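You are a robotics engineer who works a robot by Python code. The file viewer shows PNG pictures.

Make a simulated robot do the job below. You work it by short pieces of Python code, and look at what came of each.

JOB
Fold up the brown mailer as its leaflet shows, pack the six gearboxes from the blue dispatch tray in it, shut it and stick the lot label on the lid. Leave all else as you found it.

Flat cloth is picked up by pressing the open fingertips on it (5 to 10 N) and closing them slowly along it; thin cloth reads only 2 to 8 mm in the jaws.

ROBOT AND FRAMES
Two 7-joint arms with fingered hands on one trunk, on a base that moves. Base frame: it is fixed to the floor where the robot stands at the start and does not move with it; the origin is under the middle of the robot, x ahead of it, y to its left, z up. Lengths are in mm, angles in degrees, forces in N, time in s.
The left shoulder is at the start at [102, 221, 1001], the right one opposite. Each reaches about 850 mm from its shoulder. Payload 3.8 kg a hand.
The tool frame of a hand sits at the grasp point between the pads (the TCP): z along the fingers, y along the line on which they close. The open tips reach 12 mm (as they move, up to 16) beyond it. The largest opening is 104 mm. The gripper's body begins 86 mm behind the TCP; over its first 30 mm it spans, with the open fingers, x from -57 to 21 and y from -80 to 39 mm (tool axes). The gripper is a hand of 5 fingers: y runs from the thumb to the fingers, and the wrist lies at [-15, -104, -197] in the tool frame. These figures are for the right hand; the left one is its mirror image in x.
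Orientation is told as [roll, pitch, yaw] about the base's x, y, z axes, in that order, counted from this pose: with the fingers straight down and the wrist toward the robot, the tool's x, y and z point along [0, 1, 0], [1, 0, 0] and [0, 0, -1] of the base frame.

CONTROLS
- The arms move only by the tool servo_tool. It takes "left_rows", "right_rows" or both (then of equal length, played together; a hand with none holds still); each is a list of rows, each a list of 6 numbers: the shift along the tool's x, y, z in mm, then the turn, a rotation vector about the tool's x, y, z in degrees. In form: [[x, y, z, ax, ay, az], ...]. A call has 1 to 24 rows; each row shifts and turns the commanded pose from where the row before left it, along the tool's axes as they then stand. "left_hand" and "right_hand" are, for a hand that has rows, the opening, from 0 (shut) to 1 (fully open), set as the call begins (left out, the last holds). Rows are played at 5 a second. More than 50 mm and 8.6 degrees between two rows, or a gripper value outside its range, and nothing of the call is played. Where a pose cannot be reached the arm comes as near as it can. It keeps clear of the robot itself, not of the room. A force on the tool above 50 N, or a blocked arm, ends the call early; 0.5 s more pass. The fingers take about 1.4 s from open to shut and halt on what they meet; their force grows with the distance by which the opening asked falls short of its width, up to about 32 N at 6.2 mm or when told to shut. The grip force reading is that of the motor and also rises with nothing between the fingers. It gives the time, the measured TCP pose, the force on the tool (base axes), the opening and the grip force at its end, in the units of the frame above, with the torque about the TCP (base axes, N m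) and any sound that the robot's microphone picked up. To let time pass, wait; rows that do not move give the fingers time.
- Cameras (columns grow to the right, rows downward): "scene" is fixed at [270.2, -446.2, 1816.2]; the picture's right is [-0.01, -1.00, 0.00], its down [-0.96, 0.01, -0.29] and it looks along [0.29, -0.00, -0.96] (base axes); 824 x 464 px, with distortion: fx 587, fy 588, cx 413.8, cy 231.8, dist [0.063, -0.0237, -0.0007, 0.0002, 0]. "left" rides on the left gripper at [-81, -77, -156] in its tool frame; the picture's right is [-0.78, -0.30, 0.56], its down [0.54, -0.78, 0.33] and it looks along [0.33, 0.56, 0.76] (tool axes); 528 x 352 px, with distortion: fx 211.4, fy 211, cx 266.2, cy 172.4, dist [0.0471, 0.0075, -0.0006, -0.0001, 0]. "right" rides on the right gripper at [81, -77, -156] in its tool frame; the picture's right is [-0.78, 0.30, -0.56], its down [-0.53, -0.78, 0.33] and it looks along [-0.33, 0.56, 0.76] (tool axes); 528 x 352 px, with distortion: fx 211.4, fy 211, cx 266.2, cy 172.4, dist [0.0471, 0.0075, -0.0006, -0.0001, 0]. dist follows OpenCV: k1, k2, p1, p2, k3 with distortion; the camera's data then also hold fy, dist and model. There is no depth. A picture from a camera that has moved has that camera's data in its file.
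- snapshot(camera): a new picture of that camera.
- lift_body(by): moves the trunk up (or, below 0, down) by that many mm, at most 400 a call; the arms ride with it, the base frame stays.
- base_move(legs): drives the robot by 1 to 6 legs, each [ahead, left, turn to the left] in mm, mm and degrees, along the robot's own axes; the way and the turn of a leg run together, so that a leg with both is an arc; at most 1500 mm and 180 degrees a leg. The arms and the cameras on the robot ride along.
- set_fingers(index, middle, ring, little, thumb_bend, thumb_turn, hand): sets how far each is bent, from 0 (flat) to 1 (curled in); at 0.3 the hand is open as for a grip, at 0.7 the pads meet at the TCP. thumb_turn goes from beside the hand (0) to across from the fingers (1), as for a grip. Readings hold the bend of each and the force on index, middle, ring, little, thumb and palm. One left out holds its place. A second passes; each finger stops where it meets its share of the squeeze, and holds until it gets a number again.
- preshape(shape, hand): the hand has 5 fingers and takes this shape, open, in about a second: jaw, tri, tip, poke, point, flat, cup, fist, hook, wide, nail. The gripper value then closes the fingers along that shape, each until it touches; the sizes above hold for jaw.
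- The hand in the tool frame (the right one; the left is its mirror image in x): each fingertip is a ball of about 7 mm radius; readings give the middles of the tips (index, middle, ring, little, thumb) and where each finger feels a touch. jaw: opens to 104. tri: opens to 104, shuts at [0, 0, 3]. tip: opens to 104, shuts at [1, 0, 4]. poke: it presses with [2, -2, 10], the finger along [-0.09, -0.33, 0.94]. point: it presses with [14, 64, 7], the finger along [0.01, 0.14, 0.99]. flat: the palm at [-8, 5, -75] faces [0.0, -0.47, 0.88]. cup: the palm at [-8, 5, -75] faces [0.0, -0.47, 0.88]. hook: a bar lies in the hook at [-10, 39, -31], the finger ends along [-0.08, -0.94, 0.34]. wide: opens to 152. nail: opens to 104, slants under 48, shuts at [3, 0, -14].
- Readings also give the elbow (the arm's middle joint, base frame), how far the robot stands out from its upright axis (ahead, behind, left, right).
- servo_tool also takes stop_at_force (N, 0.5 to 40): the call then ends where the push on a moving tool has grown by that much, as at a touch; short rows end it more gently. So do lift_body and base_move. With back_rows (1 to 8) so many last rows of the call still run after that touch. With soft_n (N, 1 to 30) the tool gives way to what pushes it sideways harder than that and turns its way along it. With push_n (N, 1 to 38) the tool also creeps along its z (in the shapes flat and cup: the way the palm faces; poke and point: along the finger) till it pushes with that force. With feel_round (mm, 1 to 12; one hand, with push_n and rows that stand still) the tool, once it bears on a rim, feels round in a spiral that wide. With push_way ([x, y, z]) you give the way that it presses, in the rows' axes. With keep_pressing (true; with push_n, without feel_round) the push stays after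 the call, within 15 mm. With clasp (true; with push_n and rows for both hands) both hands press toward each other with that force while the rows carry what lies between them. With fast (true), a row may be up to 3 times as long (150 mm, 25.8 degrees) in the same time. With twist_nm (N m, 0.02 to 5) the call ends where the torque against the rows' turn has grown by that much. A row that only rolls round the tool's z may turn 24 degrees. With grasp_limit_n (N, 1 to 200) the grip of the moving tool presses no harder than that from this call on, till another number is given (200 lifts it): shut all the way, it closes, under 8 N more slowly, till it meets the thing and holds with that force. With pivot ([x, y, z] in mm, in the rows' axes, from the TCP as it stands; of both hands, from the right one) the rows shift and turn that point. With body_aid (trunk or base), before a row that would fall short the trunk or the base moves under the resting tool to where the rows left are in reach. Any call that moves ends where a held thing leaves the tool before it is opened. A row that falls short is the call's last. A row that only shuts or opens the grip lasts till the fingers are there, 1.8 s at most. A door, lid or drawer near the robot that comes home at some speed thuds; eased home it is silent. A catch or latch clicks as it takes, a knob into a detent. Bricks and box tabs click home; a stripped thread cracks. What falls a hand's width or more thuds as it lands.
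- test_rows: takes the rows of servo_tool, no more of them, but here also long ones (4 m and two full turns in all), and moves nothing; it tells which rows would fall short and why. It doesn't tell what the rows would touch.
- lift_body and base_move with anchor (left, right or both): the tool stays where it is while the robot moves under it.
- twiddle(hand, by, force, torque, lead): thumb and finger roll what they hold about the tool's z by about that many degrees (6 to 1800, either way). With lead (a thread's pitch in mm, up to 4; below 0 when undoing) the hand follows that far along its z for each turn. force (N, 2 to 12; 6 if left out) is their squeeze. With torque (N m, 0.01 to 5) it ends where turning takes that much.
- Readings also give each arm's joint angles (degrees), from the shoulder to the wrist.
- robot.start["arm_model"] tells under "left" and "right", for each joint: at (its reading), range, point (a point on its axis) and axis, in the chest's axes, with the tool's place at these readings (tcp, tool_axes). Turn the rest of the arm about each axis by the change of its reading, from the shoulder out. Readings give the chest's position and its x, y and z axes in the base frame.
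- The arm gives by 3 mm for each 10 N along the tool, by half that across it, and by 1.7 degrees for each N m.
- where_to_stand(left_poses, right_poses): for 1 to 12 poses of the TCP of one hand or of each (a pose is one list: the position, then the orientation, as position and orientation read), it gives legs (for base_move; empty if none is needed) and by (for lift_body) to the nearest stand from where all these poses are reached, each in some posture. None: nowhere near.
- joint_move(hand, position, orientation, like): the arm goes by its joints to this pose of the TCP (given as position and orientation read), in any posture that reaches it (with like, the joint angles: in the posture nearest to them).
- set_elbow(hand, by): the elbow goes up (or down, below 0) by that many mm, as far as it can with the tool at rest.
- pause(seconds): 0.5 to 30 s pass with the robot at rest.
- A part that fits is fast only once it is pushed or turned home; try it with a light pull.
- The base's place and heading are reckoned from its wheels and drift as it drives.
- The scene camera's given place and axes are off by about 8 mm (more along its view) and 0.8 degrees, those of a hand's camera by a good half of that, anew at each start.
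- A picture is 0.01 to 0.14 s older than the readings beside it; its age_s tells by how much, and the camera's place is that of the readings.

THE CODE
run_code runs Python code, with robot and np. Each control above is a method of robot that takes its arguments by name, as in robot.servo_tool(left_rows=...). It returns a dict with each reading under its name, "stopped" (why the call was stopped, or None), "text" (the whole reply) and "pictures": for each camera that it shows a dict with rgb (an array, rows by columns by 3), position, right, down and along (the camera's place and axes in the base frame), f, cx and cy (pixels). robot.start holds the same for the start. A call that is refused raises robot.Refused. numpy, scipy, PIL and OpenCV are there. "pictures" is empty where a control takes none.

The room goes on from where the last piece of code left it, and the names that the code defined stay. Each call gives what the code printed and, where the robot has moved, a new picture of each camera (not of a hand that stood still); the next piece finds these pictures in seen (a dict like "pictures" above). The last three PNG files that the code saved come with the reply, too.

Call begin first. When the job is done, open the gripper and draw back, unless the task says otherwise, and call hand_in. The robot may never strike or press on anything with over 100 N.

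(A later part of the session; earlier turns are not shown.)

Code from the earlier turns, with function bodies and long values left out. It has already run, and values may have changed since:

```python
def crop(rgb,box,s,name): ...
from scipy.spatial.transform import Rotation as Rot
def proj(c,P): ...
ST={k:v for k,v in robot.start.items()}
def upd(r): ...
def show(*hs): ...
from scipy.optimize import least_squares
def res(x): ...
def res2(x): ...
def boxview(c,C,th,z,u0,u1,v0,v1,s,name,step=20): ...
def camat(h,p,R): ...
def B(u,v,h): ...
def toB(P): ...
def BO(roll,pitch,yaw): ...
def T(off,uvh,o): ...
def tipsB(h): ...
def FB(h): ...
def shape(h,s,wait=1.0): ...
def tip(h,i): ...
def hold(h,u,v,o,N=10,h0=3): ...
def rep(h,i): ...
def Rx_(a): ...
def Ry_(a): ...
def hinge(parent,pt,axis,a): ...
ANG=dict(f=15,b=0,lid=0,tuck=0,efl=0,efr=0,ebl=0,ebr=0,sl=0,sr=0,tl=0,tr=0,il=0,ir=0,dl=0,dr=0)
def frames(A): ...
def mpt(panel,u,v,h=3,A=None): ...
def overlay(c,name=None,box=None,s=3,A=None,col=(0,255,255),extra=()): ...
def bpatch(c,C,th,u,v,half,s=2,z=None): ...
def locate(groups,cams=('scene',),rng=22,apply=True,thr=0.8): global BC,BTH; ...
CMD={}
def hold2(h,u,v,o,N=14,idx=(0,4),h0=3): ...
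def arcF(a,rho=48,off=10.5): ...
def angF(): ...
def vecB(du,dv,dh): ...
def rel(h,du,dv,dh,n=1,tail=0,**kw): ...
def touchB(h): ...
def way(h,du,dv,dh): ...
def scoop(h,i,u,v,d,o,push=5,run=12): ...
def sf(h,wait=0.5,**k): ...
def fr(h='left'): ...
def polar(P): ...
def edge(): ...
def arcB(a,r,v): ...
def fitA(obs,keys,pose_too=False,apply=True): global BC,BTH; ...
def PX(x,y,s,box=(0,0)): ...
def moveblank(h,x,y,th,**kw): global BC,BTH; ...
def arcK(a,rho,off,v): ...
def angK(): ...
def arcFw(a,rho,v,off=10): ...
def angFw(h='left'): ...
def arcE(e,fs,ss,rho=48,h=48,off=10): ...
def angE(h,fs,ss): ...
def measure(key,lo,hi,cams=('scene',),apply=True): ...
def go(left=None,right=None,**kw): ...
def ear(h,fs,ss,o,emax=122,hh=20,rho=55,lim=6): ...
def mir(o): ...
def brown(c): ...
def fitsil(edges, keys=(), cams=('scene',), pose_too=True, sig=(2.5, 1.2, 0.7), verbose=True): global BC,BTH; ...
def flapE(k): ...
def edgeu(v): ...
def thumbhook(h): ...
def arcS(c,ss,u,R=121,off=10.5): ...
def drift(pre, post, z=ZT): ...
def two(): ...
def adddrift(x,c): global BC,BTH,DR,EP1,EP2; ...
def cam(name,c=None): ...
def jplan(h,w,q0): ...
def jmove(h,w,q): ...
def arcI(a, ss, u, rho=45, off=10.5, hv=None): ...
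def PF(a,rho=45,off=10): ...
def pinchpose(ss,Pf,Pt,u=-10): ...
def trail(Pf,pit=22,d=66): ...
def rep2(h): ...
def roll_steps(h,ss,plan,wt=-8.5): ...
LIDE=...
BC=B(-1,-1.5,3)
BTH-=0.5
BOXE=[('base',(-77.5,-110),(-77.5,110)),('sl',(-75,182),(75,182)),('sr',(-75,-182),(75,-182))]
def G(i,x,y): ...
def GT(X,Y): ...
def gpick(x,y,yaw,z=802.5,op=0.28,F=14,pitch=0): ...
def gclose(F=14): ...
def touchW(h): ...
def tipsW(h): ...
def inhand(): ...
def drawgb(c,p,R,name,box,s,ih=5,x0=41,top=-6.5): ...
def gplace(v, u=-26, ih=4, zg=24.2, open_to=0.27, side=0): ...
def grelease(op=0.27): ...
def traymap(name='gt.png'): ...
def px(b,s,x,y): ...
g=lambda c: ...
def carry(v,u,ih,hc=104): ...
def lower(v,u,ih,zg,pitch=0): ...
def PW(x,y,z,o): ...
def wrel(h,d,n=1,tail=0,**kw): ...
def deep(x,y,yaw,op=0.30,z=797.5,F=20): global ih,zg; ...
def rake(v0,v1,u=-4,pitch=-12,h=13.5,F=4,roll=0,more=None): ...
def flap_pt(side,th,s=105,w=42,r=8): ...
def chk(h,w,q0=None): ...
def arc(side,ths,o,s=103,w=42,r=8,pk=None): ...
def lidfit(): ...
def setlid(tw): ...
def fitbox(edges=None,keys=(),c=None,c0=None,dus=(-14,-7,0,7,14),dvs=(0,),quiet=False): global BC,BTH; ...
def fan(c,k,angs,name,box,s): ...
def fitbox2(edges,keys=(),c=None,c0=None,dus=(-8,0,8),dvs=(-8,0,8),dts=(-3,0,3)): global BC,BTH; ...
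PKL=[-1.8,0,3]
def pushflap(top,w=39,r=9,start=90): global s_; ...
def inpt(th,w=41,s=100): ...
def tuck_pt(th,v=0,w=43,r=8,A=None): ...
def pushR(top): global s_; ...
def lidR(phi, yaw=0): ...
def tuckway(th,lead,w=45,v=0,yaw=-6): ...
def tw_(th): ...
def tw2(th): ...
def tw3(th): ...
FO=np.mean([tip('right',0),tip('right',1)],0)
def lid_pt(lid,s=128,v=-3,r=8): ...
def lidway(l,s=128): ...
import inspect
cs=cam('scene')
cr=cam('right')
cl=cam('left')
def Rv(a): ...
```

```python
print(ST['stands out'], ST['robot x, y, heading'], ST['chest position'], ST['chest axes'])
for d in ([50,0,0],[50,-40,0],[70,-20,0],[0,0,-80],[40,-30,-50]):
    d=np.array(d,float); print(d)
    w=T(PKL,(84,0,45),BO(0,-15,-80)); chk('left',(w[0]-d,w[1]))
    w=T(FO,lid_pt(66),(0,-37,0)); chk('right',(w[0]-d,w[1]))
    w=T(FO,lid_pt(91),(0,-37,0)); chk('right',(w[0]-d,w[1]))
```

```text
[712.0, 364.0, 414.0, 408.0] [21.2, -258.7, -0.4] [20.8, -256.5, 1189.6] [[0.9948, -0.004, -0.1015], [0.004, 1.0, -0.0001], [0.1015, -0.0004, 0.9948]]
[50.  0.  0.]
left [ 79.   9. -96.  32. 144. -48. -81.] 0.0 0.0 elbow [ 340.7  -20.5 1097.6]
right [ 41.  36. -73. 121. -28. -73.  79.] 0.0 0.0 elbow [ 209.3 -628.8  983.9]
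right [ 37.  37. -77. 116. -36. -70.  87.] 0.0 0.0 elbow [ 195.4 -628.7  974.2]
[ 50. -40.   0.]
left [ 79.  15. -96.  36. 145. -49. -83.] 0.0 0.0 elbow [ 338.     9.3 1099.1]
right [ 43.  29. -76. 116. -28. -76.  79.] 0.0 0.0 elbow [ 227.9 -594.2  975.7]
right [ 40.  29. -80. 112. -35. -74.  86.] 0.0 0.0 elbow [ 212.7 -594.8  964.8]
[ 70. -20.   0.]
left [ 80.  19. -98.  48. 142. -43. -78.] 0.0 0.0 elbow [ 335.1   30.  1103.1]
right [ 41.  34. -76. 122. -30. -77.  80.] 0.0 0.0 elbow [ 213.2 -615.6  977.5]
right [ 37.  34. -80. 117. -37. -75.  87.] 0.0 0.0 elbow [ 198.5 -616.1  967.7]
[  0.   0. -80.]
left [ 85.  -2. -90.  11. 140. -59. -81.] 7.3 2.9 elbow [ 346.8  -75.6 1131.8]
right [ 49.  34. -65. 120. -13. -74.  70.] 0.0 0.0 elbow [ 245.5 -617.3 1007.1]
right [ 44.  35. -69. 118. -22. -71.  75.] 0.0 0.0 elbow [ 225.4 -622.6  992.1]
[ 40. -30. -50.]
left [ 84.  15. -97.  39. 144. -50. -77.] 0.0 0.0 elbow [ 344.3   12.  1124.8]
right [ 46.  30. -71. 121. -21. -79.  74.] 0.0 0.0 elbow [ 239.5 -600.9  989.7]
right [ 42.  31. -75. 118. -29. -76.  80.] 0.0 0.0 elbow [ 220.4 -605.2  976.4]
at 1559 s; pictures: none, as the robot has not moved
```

```python
r=upd(robot.base_move(legs=[[55,-20,0]],anchor='right')); CMD.clear()
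print(r['stopped'],ST['robot x, y, heading']); show('right'); show('left'); rep2('right'); print(tipsB('left')[0])
cs=cam('scene'); cl=cam('left'); cr=cam('right')
overlay(cs,'s.png',box=(230,130,420,280),s=5)
overlay(cl,'l.png',box=(230,0,500,210),s=4)
overlay(cr,'r.png',box=(60,100,380,330),s=3)
```

```text
None [72.7, -277.5, -0.4]
right p [ 568.3 -284.6  921.1] o [ -0.2 -15.1   5.3] F [0.8 0.2 0.8] w 76.2 ff [0.7, 0.2, 0.0, 0.0, 0.1, 0.0] q [51, 28, -65, 118, 7, -86, 64]
left p [722.4 -75.5 912.2] o [ -0.2   0.1 -70.2] F [ 0.6 -0.3 -0.2] w 0.0 ff [0.0, 0.0, 0.0, 0.0, 0.1, 0.0] q [95, 31, -106, 44, 137, -61, -70]
  idx [-28.3   6.1 144.8] mid [-28.8 -11.3 144.9] th [-117.3    0.6  125.3] F [0.8 0.1 0.8] ff [0.7, 0.2, 0.0, 0.0, 0.1, 0.0] w 76.2 oF [ 0.6 -0.3 -0.2]
[111.8 194.6 129.4]
at 1562 s; pictures: scene, left, s.png, l.png, r.png
```

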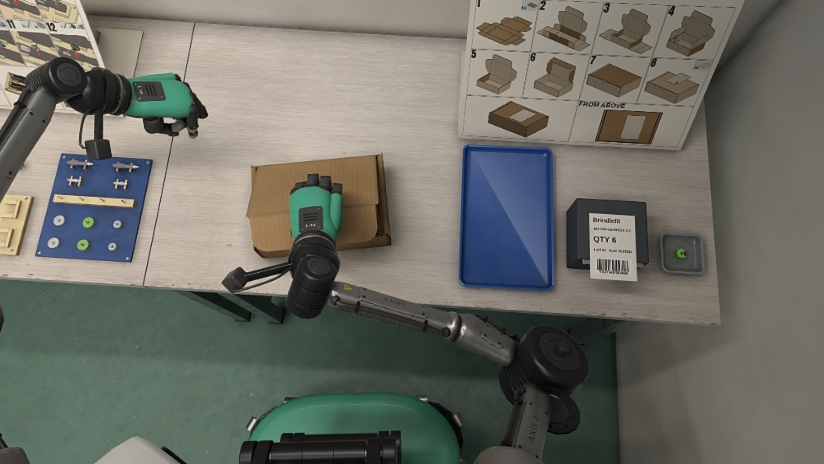

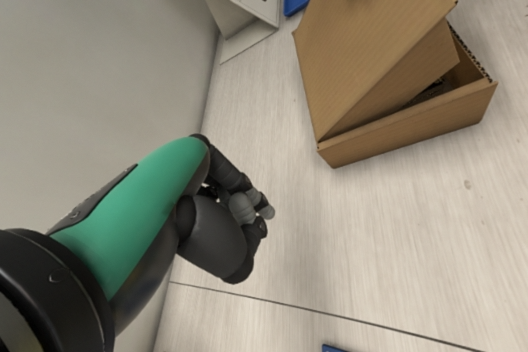

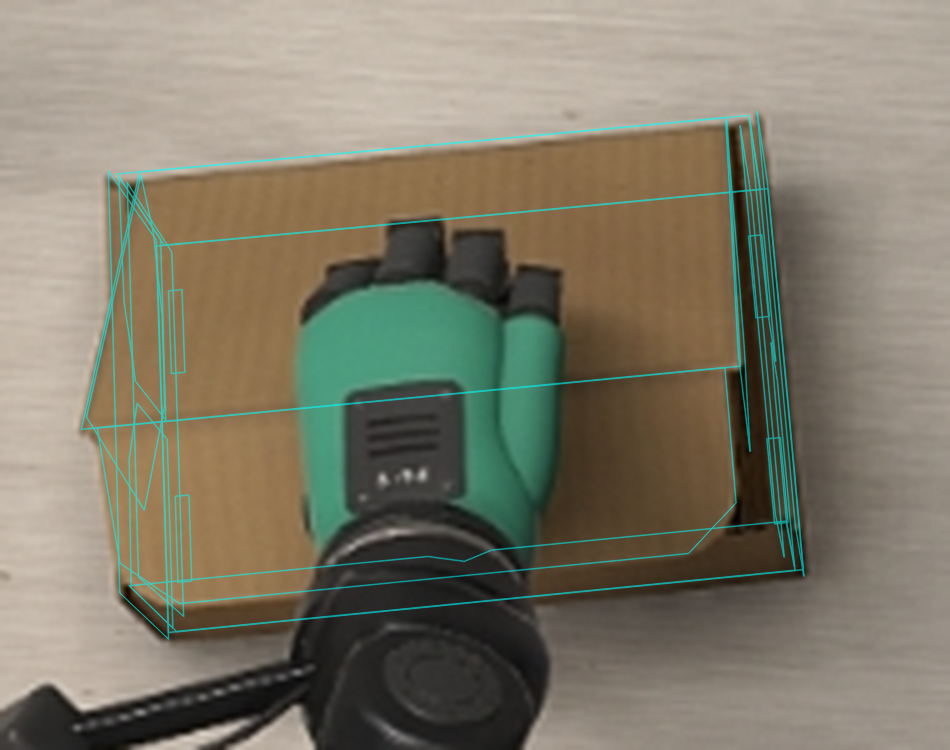

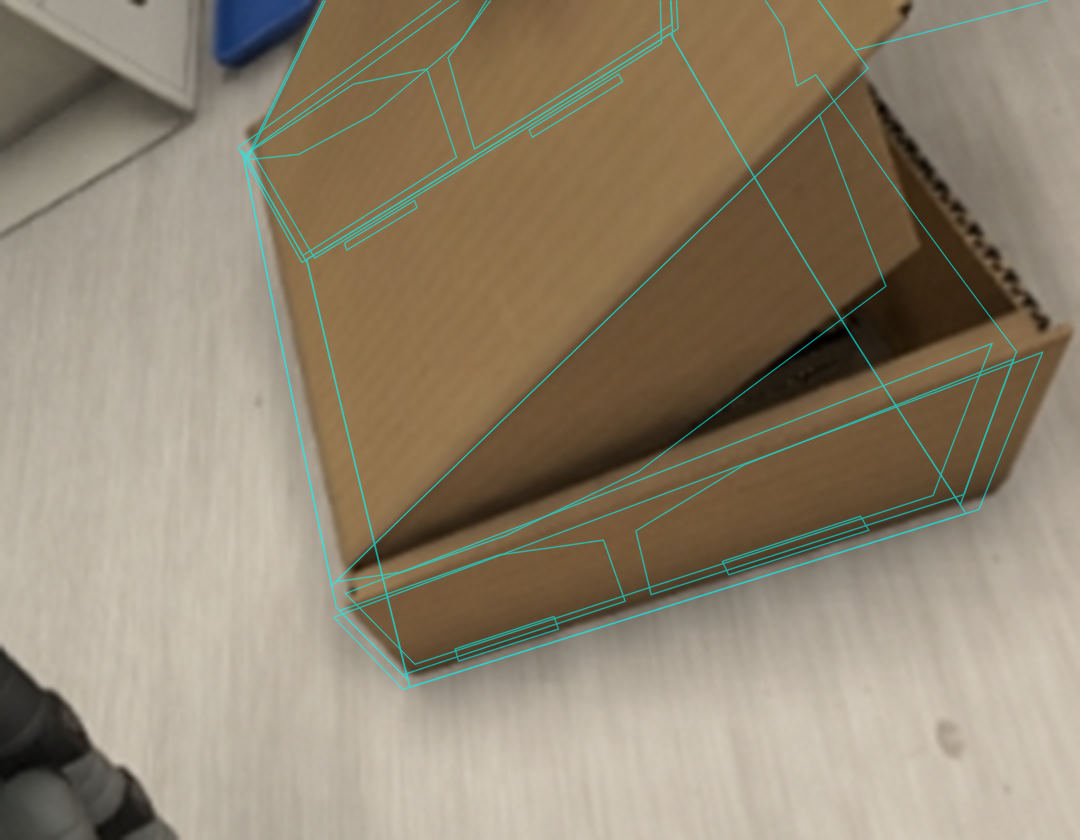

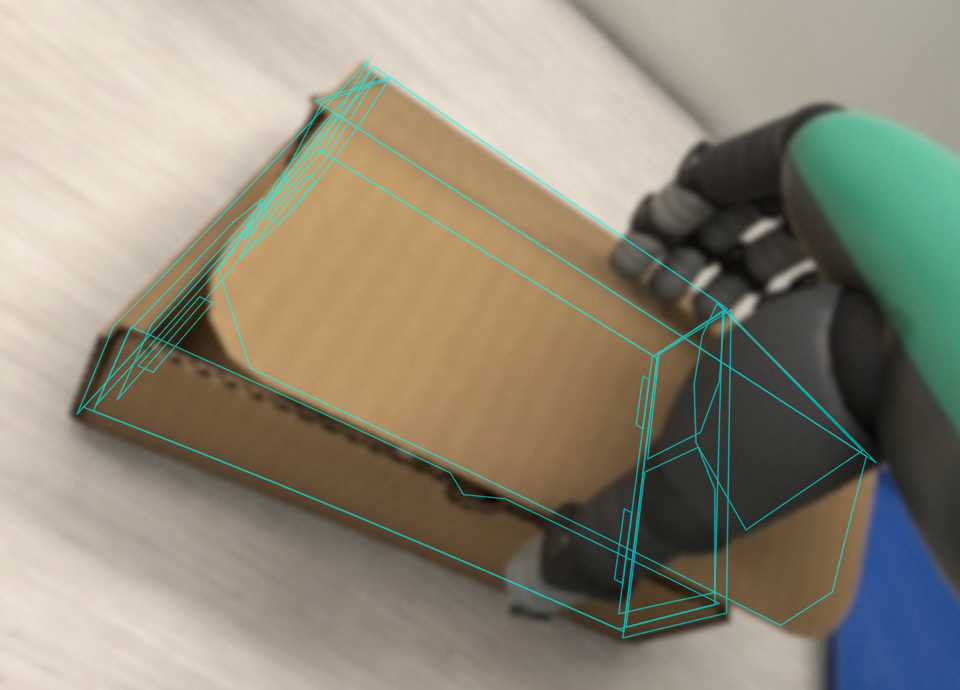

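```python
RL=Rv(6)@BO(0,-15,-80)
for p in ((112,100,110),(112,0,100),(108,0,45),(80,0,45)):
    w=T(PKL,p,RL); print('cam',toB(w[0]+RL@[-81,-77,-156])); chk('left',w)
```

```text
cam [ 28.4 200.  253.2]
left [ 84.  11. -95.  14. 148. -72. -84.] 0.0 0.0 elbow [ 400.8  -29.6 1125.2]
cam [ 28.4 100.  243.2]
left [ 83.   1. -90.  11. 141. -64. -80.] 4.6 1.9 elbow [ 399.5  -84.8 1120.2]
cam [ 24.4 100.  188.2]
left [ 78.   0. -90.  11. 142. -59. -84.] 9.1 3.6 elbow [ 392.6  -85.4 1095.3]
cam [ -3.6 100.  188.2]
left [ 79.   7. -96.  24. 146. -57. -81.] 0.0 0.0 elbow [ 394.4  -52.1 1096.3]
at 1562 s; pictures: none, as the robot has not moved
```

```python
r=upd(robot.base_move(legs=[[35,-15,0]],anchor='right')); CMD.clear()
print(r['stopped'],ST['robot x, y, heading']); show('right'); rep2('right')
for p in ((112,100,115),(108,0,100),(105,0,45)):
    w=T(PKL,p,RL); chk('left',w)
    go(left=w,step=20,stop_at_force=5); print(ST['stopped'],tipsB('left')[0],FB('left'))
rep2('right')
cs=cam('scene'); cl=cam('left'); cr=cam('right')
overlay(cs,'s.png',box=(180,80,420,280),s=4)
```

```text
None [113.1, -289.0, -0.4]
right p [ 568.5 -284.3  921.5] o [ -0.2 -15.2   5.2] F [ 0.1 -0.3 -0.1] w 76.2 ff [1.0, 0.0, 0.0, 0.0, 0.0, 0.0] q [49, 26, -67, 123, 3, -91, 66]
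  idx [-28.1   6.3 145.2] mid [-27.2 -10.4 145. ] th [-117.     1.   125.6] F [ 0.1 -0.3 -0.1] ff [1.0, 0.0, 0.0, 0.0, 0.0, 0.0] w 76.2 oF [-0.4 -0.2  0. ]
left [ 87.  32. -98.  49. 146. -59. -76.] 0.0 0.0 elbow [ 411.8   55.4 1142. ]
None [110.3  98.8 114.8] [0.2 0.6 0.2]
left [ 84.  20. -94.  45. 139. -53. -70.] 0.0 0.0 elbow [ 429.    -1.7 1125.5]
None [107.6   0.2 100.6] [-0.1 -0.1 -0.2]
left [ 77.  15. -90.  36. 137. -54. -76.] 0.0 0.0 elbow [ 424.9  -25.  1093.1]
None [102.8  -0.6  45.1] [-0.5 -0.4 -0.4]
  idx [-26.7   6.  145.7] mid [-26.7 -10.5 147.3] th [-117.1    1.   125.7] F [ 0.4 -0.3  0. ] ff [0.8, 0.1, 0.0, 0.0, 0.1, 0.0] w 77.8 oF [-0.5 -0.4 -0.4]
at 1575 s; pictures: scene, left, s.png
```

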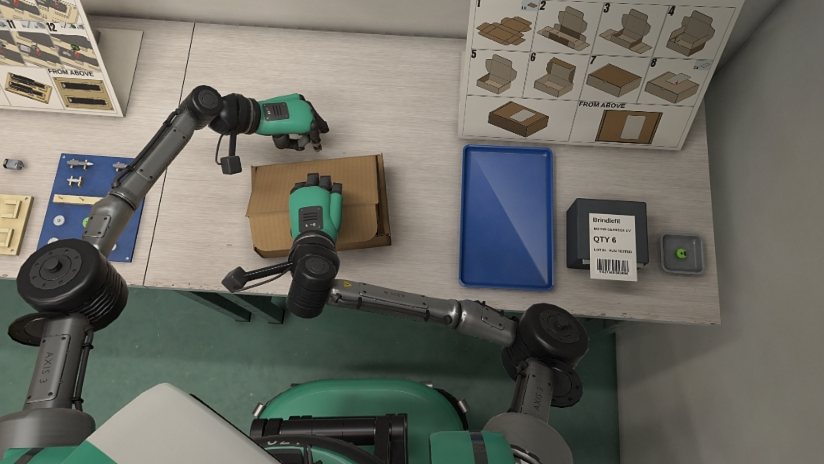

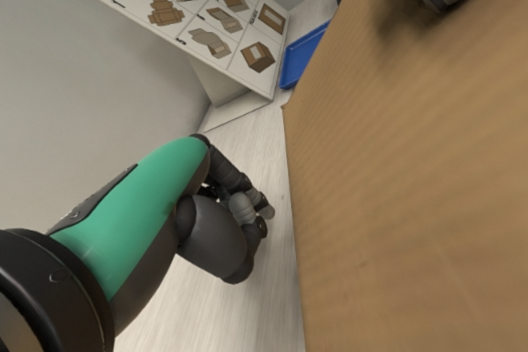

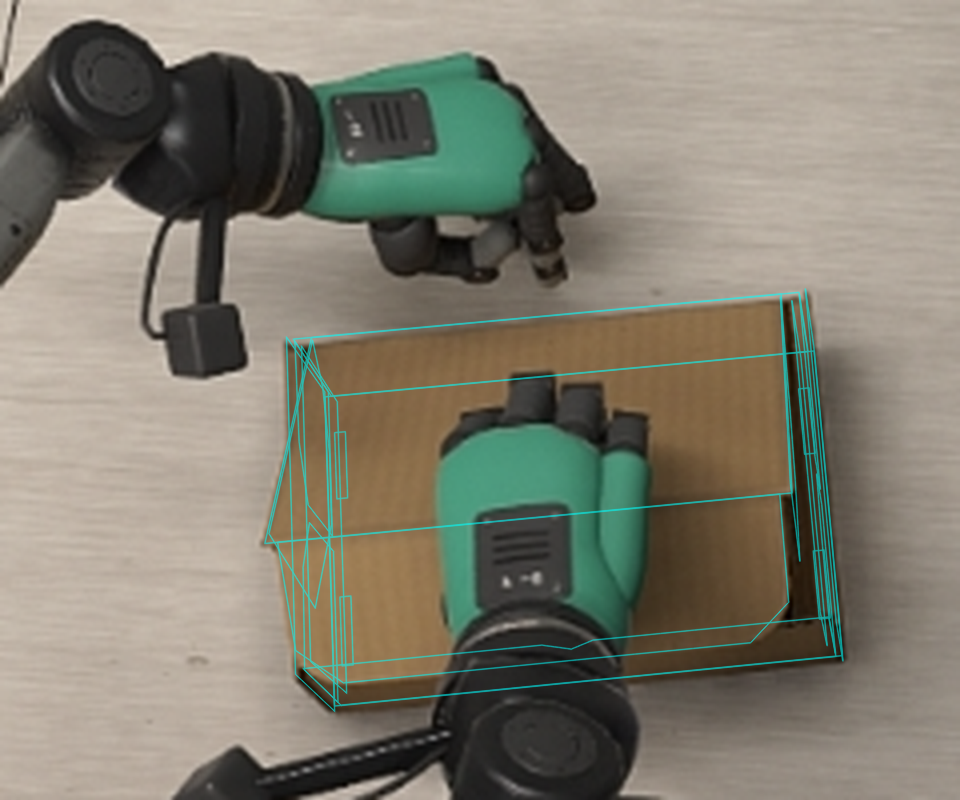

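```python
go(left=T(PKL,(90,0,48),RL),step=8,stop_at_force=3)
for u in np.arange(88,74,-1.5):
    go(left=T(PKL,(u,0,48),RL),step=3,tail=1)
    f=ST['left_finger forces']; print(u,tipsB('left')[0],f,FB('left'))
    if max(f)>0.5: break
cs=cam('scene'); cl=cam('left'); cr=cam('right')
overlay(cs,'s.png',box=(180,80,420,280),s=4)
```

```text
88.0 [87.6 -0.7 47.6] [0.0, 0.0, 0.1, 0.0, 0.1, 0.1] [ 0.5 -0.2  0.4]
86.5 [85.6  1.2 46.6] [0.0, 0.0, 0.0, 0.0, 0.0, 0.0] [ 0.1 -0.4  0.3]
85.0 [84.4 -0.3 46.8] [0.0, 0.0, 0.0, 0.1, 0.0, 0.1] [ 0.7  0.6 -1.4]
83.5 [83.4 -0.6 46.5] [0.1, 0.0, 0.1, 0.0, 0.0, 0.1] [-0.6 -0.5 -0.4]
82.0 [81.2 -0.6 47.8] [0.0, 0.0, 0.1, 0.0, 0.1, 0.0] [-0.8 -0.3  0.2]
80.5 [79.4  0.4 48.1] [0.0, 0.0, 0.1, 0.0, 0.6, 0.0] [1.2 0.6 0.4]
at 1581 s; pictures: scene, left, s.png
```

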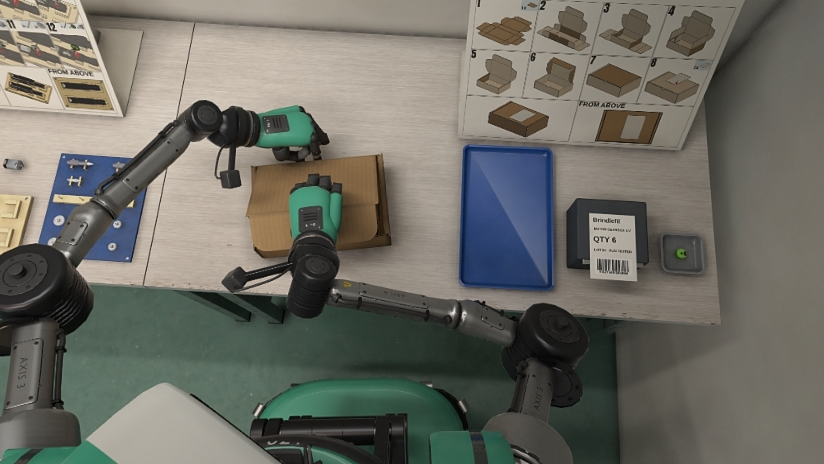

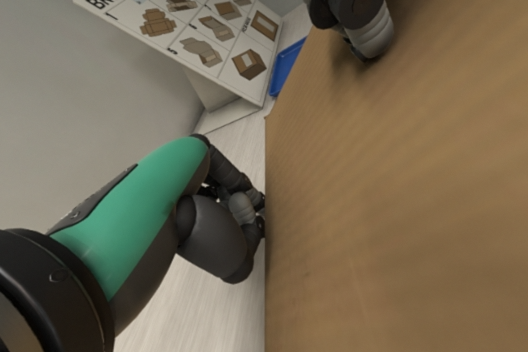

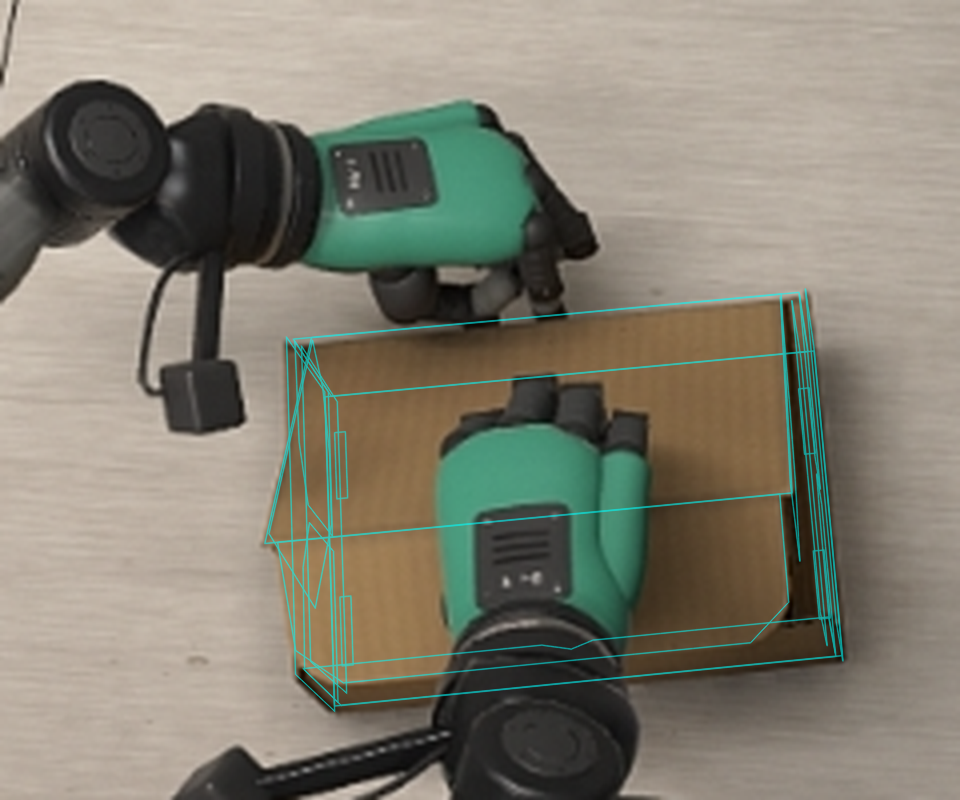

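```python
print(touchB('left')); print(tipsB('left')); print(ST['left_bend']); print(ST['right_bend'], ST['right_fingertips'])
print(touchB('right'))
overlay(cr,'r.png',box=(60,60,380,330),s=3)
```

```text
[None, None, None, None, [71.5, 28.3, 67.7]]
[[ 79.4   0.4  48.1]
 [ 93.   18.2  94.6]
 [107.7  27.   99.9]
 [119.6  32.3 105. ]
 [ 78.   14.4  90.9]]
[0.71, 0.93, 0.95, 0.96, 1.0, 1.0]
[0.53, 0.53, 0.53, 0.53, 0.34, 0.96] [[4.6, 28.8, 5.3], [-12.0, 29.3, 3.8], [-27.4, 30.7, 0.3], [-43.0, 32.2, -12.1], [1.4, -62.7, 0.0]]
[[-31.1, 5.2, 139.4], None, None, None, None]
at 1581 s; pictures: r.png
```

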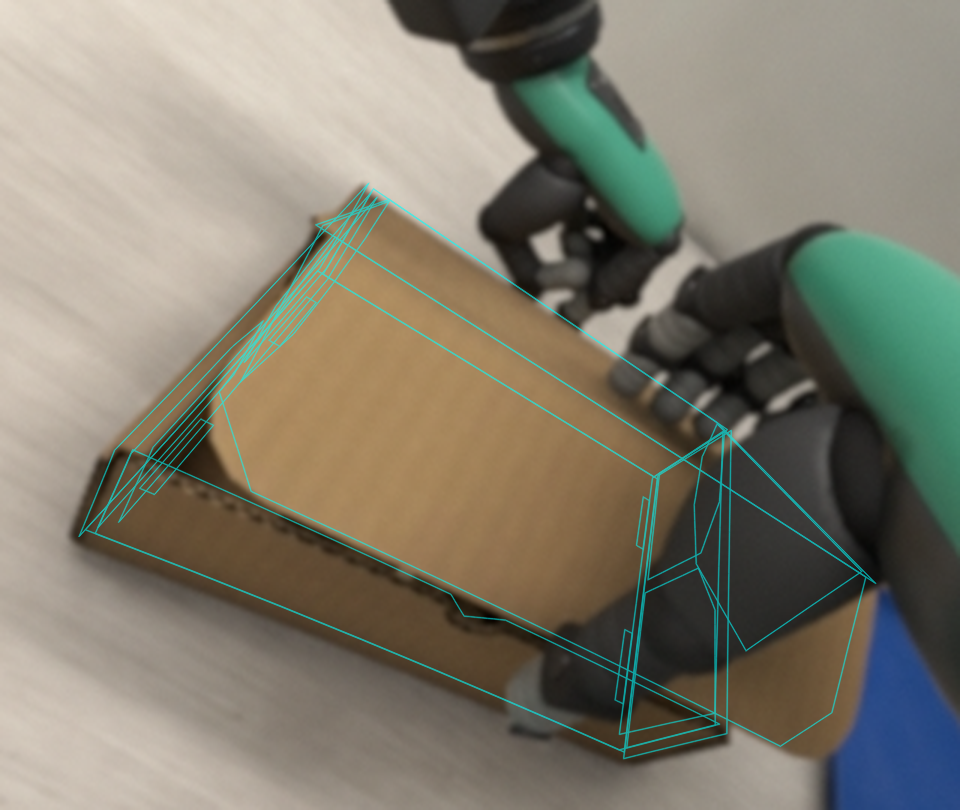

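```python
BC=BC+(B(-5.5,0,0)-B(0,0,0))
go(left=T(PKL,(87,0,55),RL),step=4,tail=1); go(left=T(PKL,(84.8,0,55),RL),step=3,tail=1); print(tipsB('left')[0],ST['left_finger forces'])
for l in (59,62):
    go(right=T(FO,lid_pt(l,129,v=-4),(0,-15,0)),step=4,tail=1,stop_at_force=4); rep2('right')
sf('right',thumb_bend=0.45); rep2('right'); print(ST['right_fingertips'][4])
sf('right',thumb_bend=0.52); rep2('right'); print(ST['right_fingertips'][4],touchB('right'))
ANG['lid']=62
cs=cam('scene'); cl=cam('left'); cr=cam('right')
overlay(cr,'r.png',box=(60,60,380,330),s=3)
```

```text
[83.  -0.2 54.7] [0.0, 0.0, 0.0, 0.0, 0.0, 0.1]
  idx [-28.8   5.3 143.6] mid [-28.5 -12.9 143.7] th [-118.2    0.1  123.5] F [0.1 0.2 1.3] ff [0.5, 0.3, 0.1, 0.0, 0.1, 0.0] w 77.2 oF [ 0.6 -0.1  0.2]
  idx [-31.7   6.  138.3] mid [-33.5 -13.2 139.7] th [-121.3    0.6  119.9] F [-0.4  0.2  0.5] ff [0.1, 1.1, 0.0, 0.0, 0.1, 0.0] w 77.2 oF [ 1.1 -0.9  0.5]
  idx [-31.4   5.1 140.8] mid [-31.5 -10.8 139.7] th [-92.5  -1.6 127.3] F [-0.9 -0.2  0.8] ff [0.0, 0.5, 0.0, 0.0, 1.1, 0.0] w 48.7 oF [-0.4 -0.2  0.1]
[-0.6, -32.6, 0.6]
  idx [-30.7   4.4 140.6] mid [-31.7 -12.8 140.3] th [-81.8   2.9 128.4] F [-1.  -1.4  0.7] ff [0.0, 0.0, 0.0, 0.1, 1.4, 0.1] w 37.8 oF [1.3 0.1 0.2]
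[4.7, -22.7, 1.9] [None, None, None, None, [-80.3, 0.3, 119.2]]
at 1589 s; pictures: scene, right, left, r.png
```

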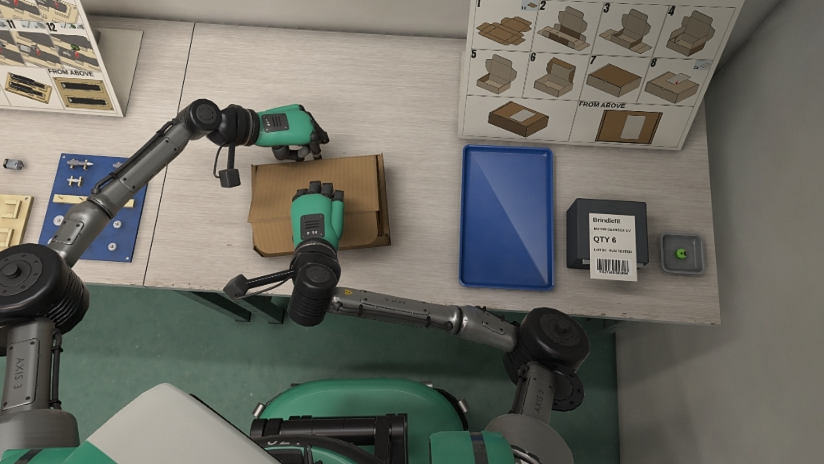

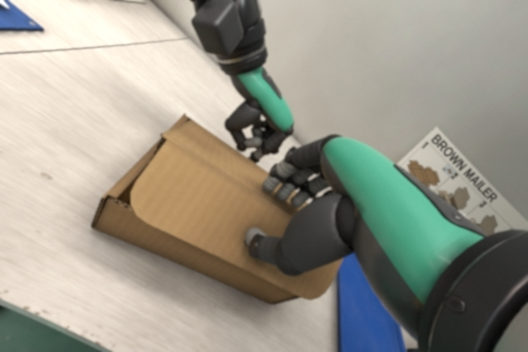

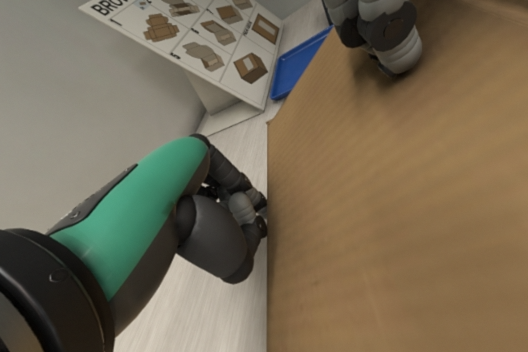

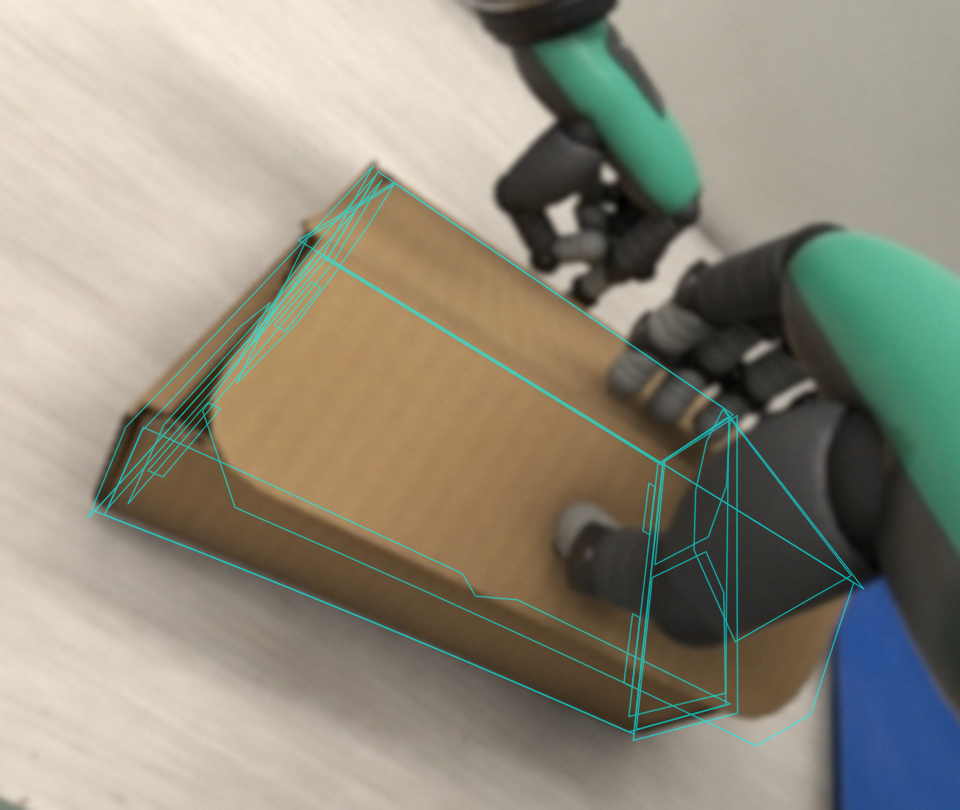

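```python
sf('right',thumb_bend=0.38); rep2('right')
go(right=T(FO,lid_pt(60,129,v=-4),(0,-12,0)),step=4,tail=2,stop_at_force=4); rep2('right'); print(touchB('right'),ST['right_fingertips'])
ANG['lid']=60; ANG['tuck']=60
cs=cam('scene'); cl=cam('left'); cr=cam('right')
crop(g(cr),(70,90,350,320),4,'r0.png')
overlay(cr,'r.png',box=(70,90,350,320),s=4)
```

```text
idx [-30.8   4.6 140.4] mid [-31.8 -12.6 140.1] th [-102.     0.2  121. ] F [-0.7 -0.2  1. ] ff [0.1, 0.0, 0.0, 0.1, 0.6, 0.0] w 58.2 oF [ 0.1  0.4 -0.2]
  idx [-30.3   5.1 144.4] mid [-28.9 -13.6 143. ] th [-102.4    0.3  128.1] F [ 0.5  0.2 -0.2] ff [0.0, 0.5, 0.0, 0.0, 0.0, 0.0] w 59.6 oF [-0.5 -0.5 -0.2]
[None, [-30.1, -15.7, 135.5], None, None, None] [[7.7, 28.7, 2.6], [-11.0, 29.9, 4.2], [-27.4, 30.7, 0.3], [-43.0, 32.2, -12.1], [2.6, -45.2, 3.2]]
at 1592 s; pictures: scene, right, r0.png, r.png
```

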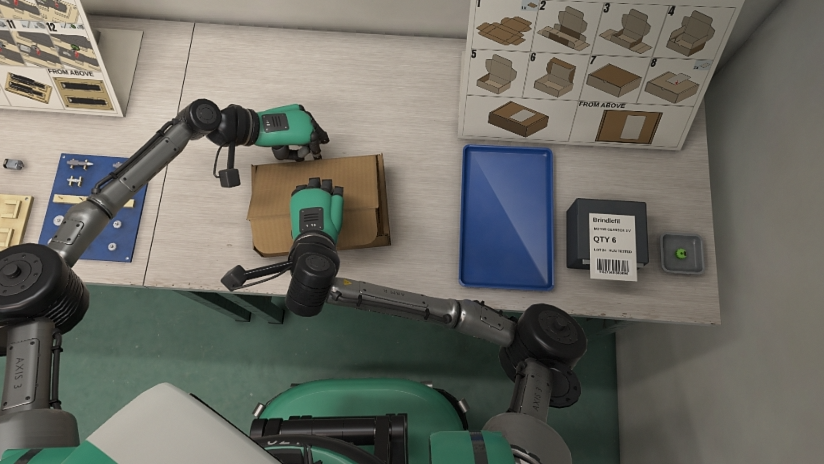

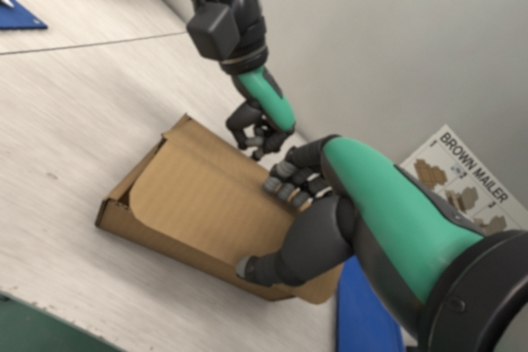

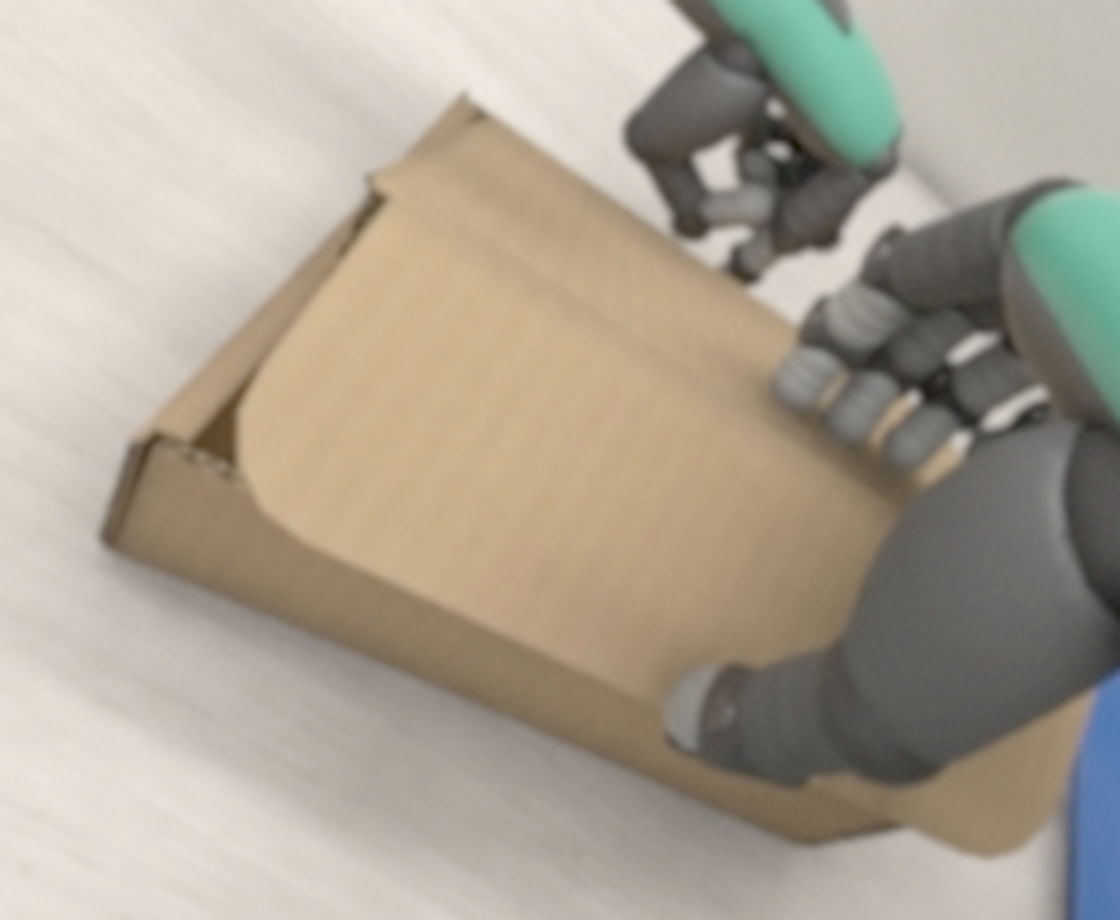

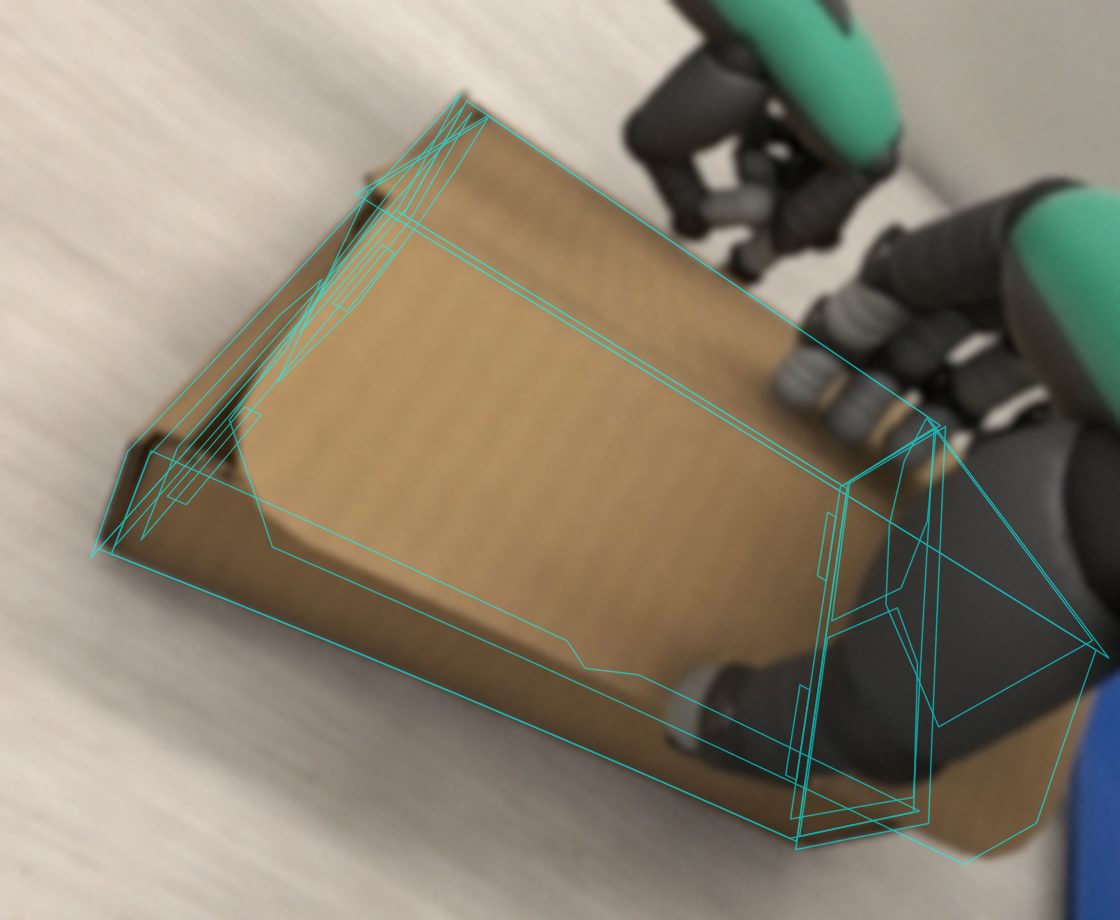

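```python
def fitR(c,pts,lines,keys=('lid','tuck'),pose_too=True):
    global BC,BTH
    bc,bt=BC.copy(),BTH
    def f(x):
        global BC,BTH
        if pose_too: BC=bc+[x[-3],x[-2],0]; BTH=bt+x[-1]
        F=frames({**ANG,**dict(zip(keys,x))}); P=lambda k,u,v,h=1.5: proj(c,B(*(F[k]@np.array([u,v,h,1]))[:3]))[0]
        r=[]
        for k,uv,p in pts: r+=list(P(k,*uv)-np.array(p))
        for k,a,b,p in lines:
            L=np.array([P(k,*(np.array(a)+(np.array(b)-np.array(a))*t)) for t in np.linspace(-.1,1.1,25)]); d=np.linalg.norm(L-np.array(p),axis=1); i=min(np.argmin(d),23)
            t=L[i+1]-L[i]; t/=np.linalg.norm(t); e=np.array(p)-L[i]; r.append(t[0]*e[1]-t[1]*e[0])
        return np.array(r)
    s=least_squares(f,[ANG[k] for k in keys]+([0,0,0] if pose_too else []),loss='soft_l1'); f(s.x); ANG.update(zip(keys,s.x))
    print(dict(zip(keys,s.x.round(1))),s.x[len(keys):],'res',s.fun.round(1))
    print(' crease',mpt('lid',291,0,1.5),'tuck edge outer',mpt('tuck',350,0,0))
b=(70,90,350,320); P=lambda x,y: px(b,4,x,y)
BC0,BTH0=BC.copy(),BTH
fitR(cr,[('sl',(-75.5,116,0),P(103,543)),('sl',(-75.5,182,0),P(135,440)),('sl',(75.5,182,0),P(465,93)),('sr',(-75.5,-116,0),P(812,843)),('lid',(291,104.5,0),P(369,178))],
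 [('tuck',(350,80,0),(350,-80,0),P(340,560)),('tuck',(350,80,0),(350,-80,0),P(640,700)),('tuck',(350,80,0),(350,-80,0),P(930,832))])
overlay(cr,'r.png',box=b,s=4); rep2('right'); print(touchB('right'),tipsB('left')[0], lid_pt(ANG['lid'],129,r=0))
```

```text
{'lid': np.float64(59.3), 'tuck': np.float64(62.5)} [ 0.9 -0.9 -0.1] res [-1.   0.3  0.4 -0.8 -1.9  0.4 -2.5 -0.4  1.4  0.6  0.1  0.6 -0.9]
 crease [-50.6   0.  146. ] tuck edge outer [-102.     0.   117.1]
  idx [-31.2   6.  144.4] mid [-29.7 -12.7 143. ] th [-103.3    1.   128.1] F [ 0.5  0.2 -0.2] ff [0.0, 0.5, 0.0, 0.0, 0.0, 0.0] w 59.6 oF [-0.5 -0.5 -0.2]
[None, [-31.0, -14.8, 135.5], None, None, None] [83.4  0.7 55.4] [-32.3  -3.  136.5]
at 1592 s; pictures: r.png
```

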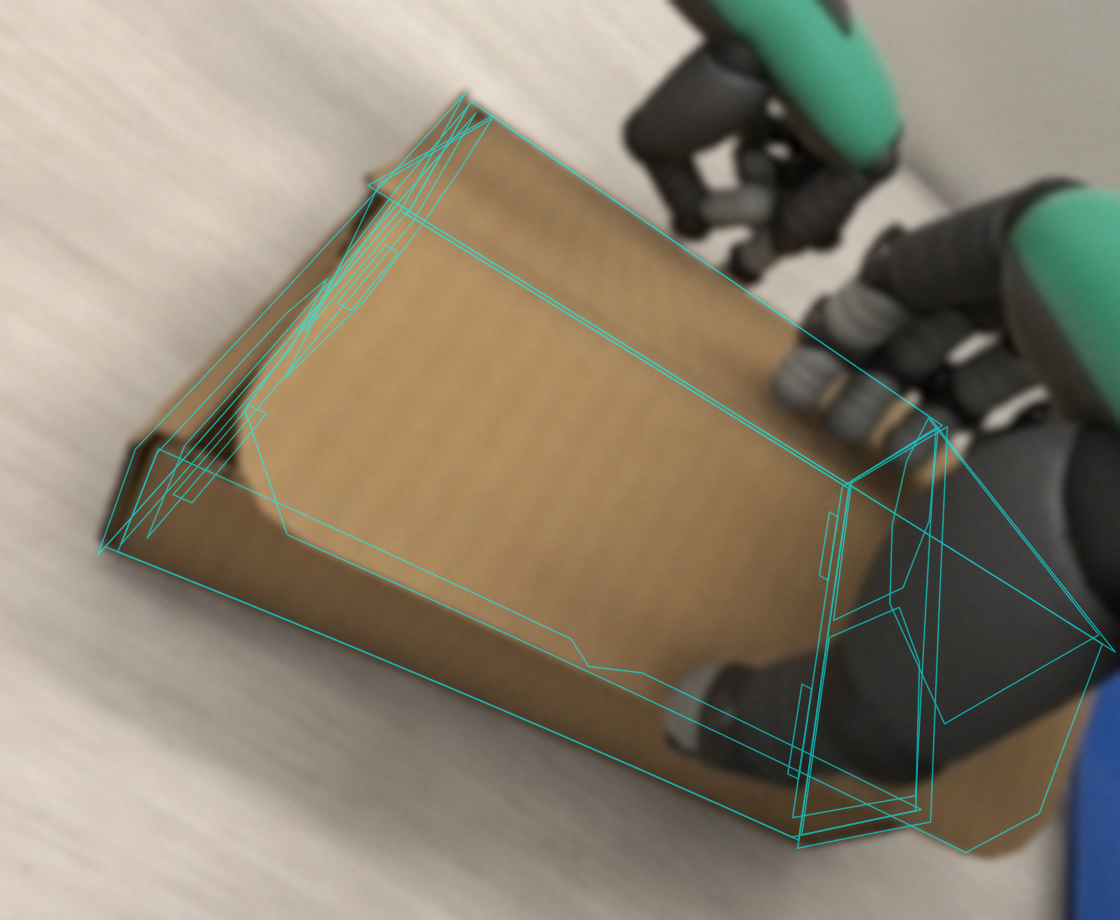

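```python
sf('right',thumb_bend=0.44); rep2('right'); print(ST['right_fingertips'][4],touchB('right')[4])
TO=np.array([1.5,-34.5,1.5])
def tw(th,l,pit,w=43,r=9,v=0): return T(TO,tuck_pt(th,v,w,r,{'lid':l}),(0,pit,0))
print(tuck_pt(66,0,43,9,{'lid':59.3}))
for th,pit in ((104,-45),): chk('right',tw(th,60,pit)); chk('right',tw(98,72,pit))
for th in (68,72,76,80,84):
    go(right=tw(th,59.3,np.interp(th,[64,104],[-12,-45])),step=3,astep=2,tail=1,stop_at_force=12); print(th,end=''); rep2('right'); print('    ',touchB('right')[4],ST['left_finger forces'])
cs=cam('scene'); cr=cam('right')
overlay(cr,'r.png',box=(70,70,350,320),s=4,A={'tuck':84})
```

```text
idx [-30.6   4.5 143.4] mid [-30.3 -12.5 143.3] th [-99.6  -1.7 128. ] F [-0.7 -0.4 -0.1] ff [0.2, 0.2, 0.1, 0.1, 0.3, 0.1] w 56.7 oF [-0.5  0.8  0.6]
[0.0, -41.5, 4.0] [-97.0, -2.1, 122.9]
[-92.    0.  130.5]
right [ 44.  32. -84. 122. -40. -81.  86.] 0.0 0.0 elbow [ 312.7 -645.1  982.9]
right [ 43.  32. -87. 119. -44. -81.  90.] 0.0 0.0 elbow [ 306.1 -644.8  977.6]
68  idx [-30.4   3.8 143.9] mid [-30.  -13.2 144. ] th [-101.8   -4.5  124.9] F [0.5 0.2 0.4] ff [0.0, 0.1, 0.0, 0.0, 0.4, 0.0] w 59.6 oF [ 0.5 -0.2  0.3]
     [-95.5, -3.0, 119.9] [0.0, 0.0, 0.0, 0.0, 0.0, 0.1]
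72  idx [-29.    3.3 145. ] mid [-28.7 -13.7 145.1] th [-103.4   -3.3  121.5] F [-0.5  0.4  1.1] ff [0.1, 0.0, 0.0, 0.0, 0.4, 0.1] w 64.0 oF [-0.1  0.3  1. ]
     [-99.6, -3.1, 115.4] [0.1, 0.0, 0.0, 0.0, 0.0, 0.0]
76  idx [-29.4   4.3 146.4] mid [-29.  -12.7 146.5] th [-109.2   -2.7  116.4] F [0.4 0.2 0.5] ff [0.5, 0.4, 0.0, 0.0, 0.0, 0.0] w 70.4 oF [-1.  -0.4  0. ]
     None [0.2, 0.0, 0.0, 0.1, 0.0, 0.1]
  off target right [ 0.9 -0.2  3.6] 0.7
80  idx [-24.9   4.4 150.7] mid [-25.2 -12.4 151.1] th [-94.2  -1.7 118.7] F [-1.  -0.7  4.2] ff [10.4, 8.7, 3.9, 0.2, 21.8, 0.0] w 61.0 oF [ 0.7 -0.5 -0.3]
     [-91.9, -2.3, 123.8] [1.1, 0.0, 0.0, 0.0, 0.0, 0.1]
84  idx [-27.    4.3 148.8] mid [-26.8 -13.1 150. ] th [-96.2  -1.6 113. ] F [-0.9  0.2  1.6] ff [3.4, 3.0, 0.4, 0.0, 6.4, 0.1] w 62.6 oF [ 1.7 -1.3  0.8]
     [-94.0, -2.2, 119.6] [1.4, 0.1, 0.1, 0.1, 0.0, 0.0]
at 1600 s; pictures: scene, right, r.png
```

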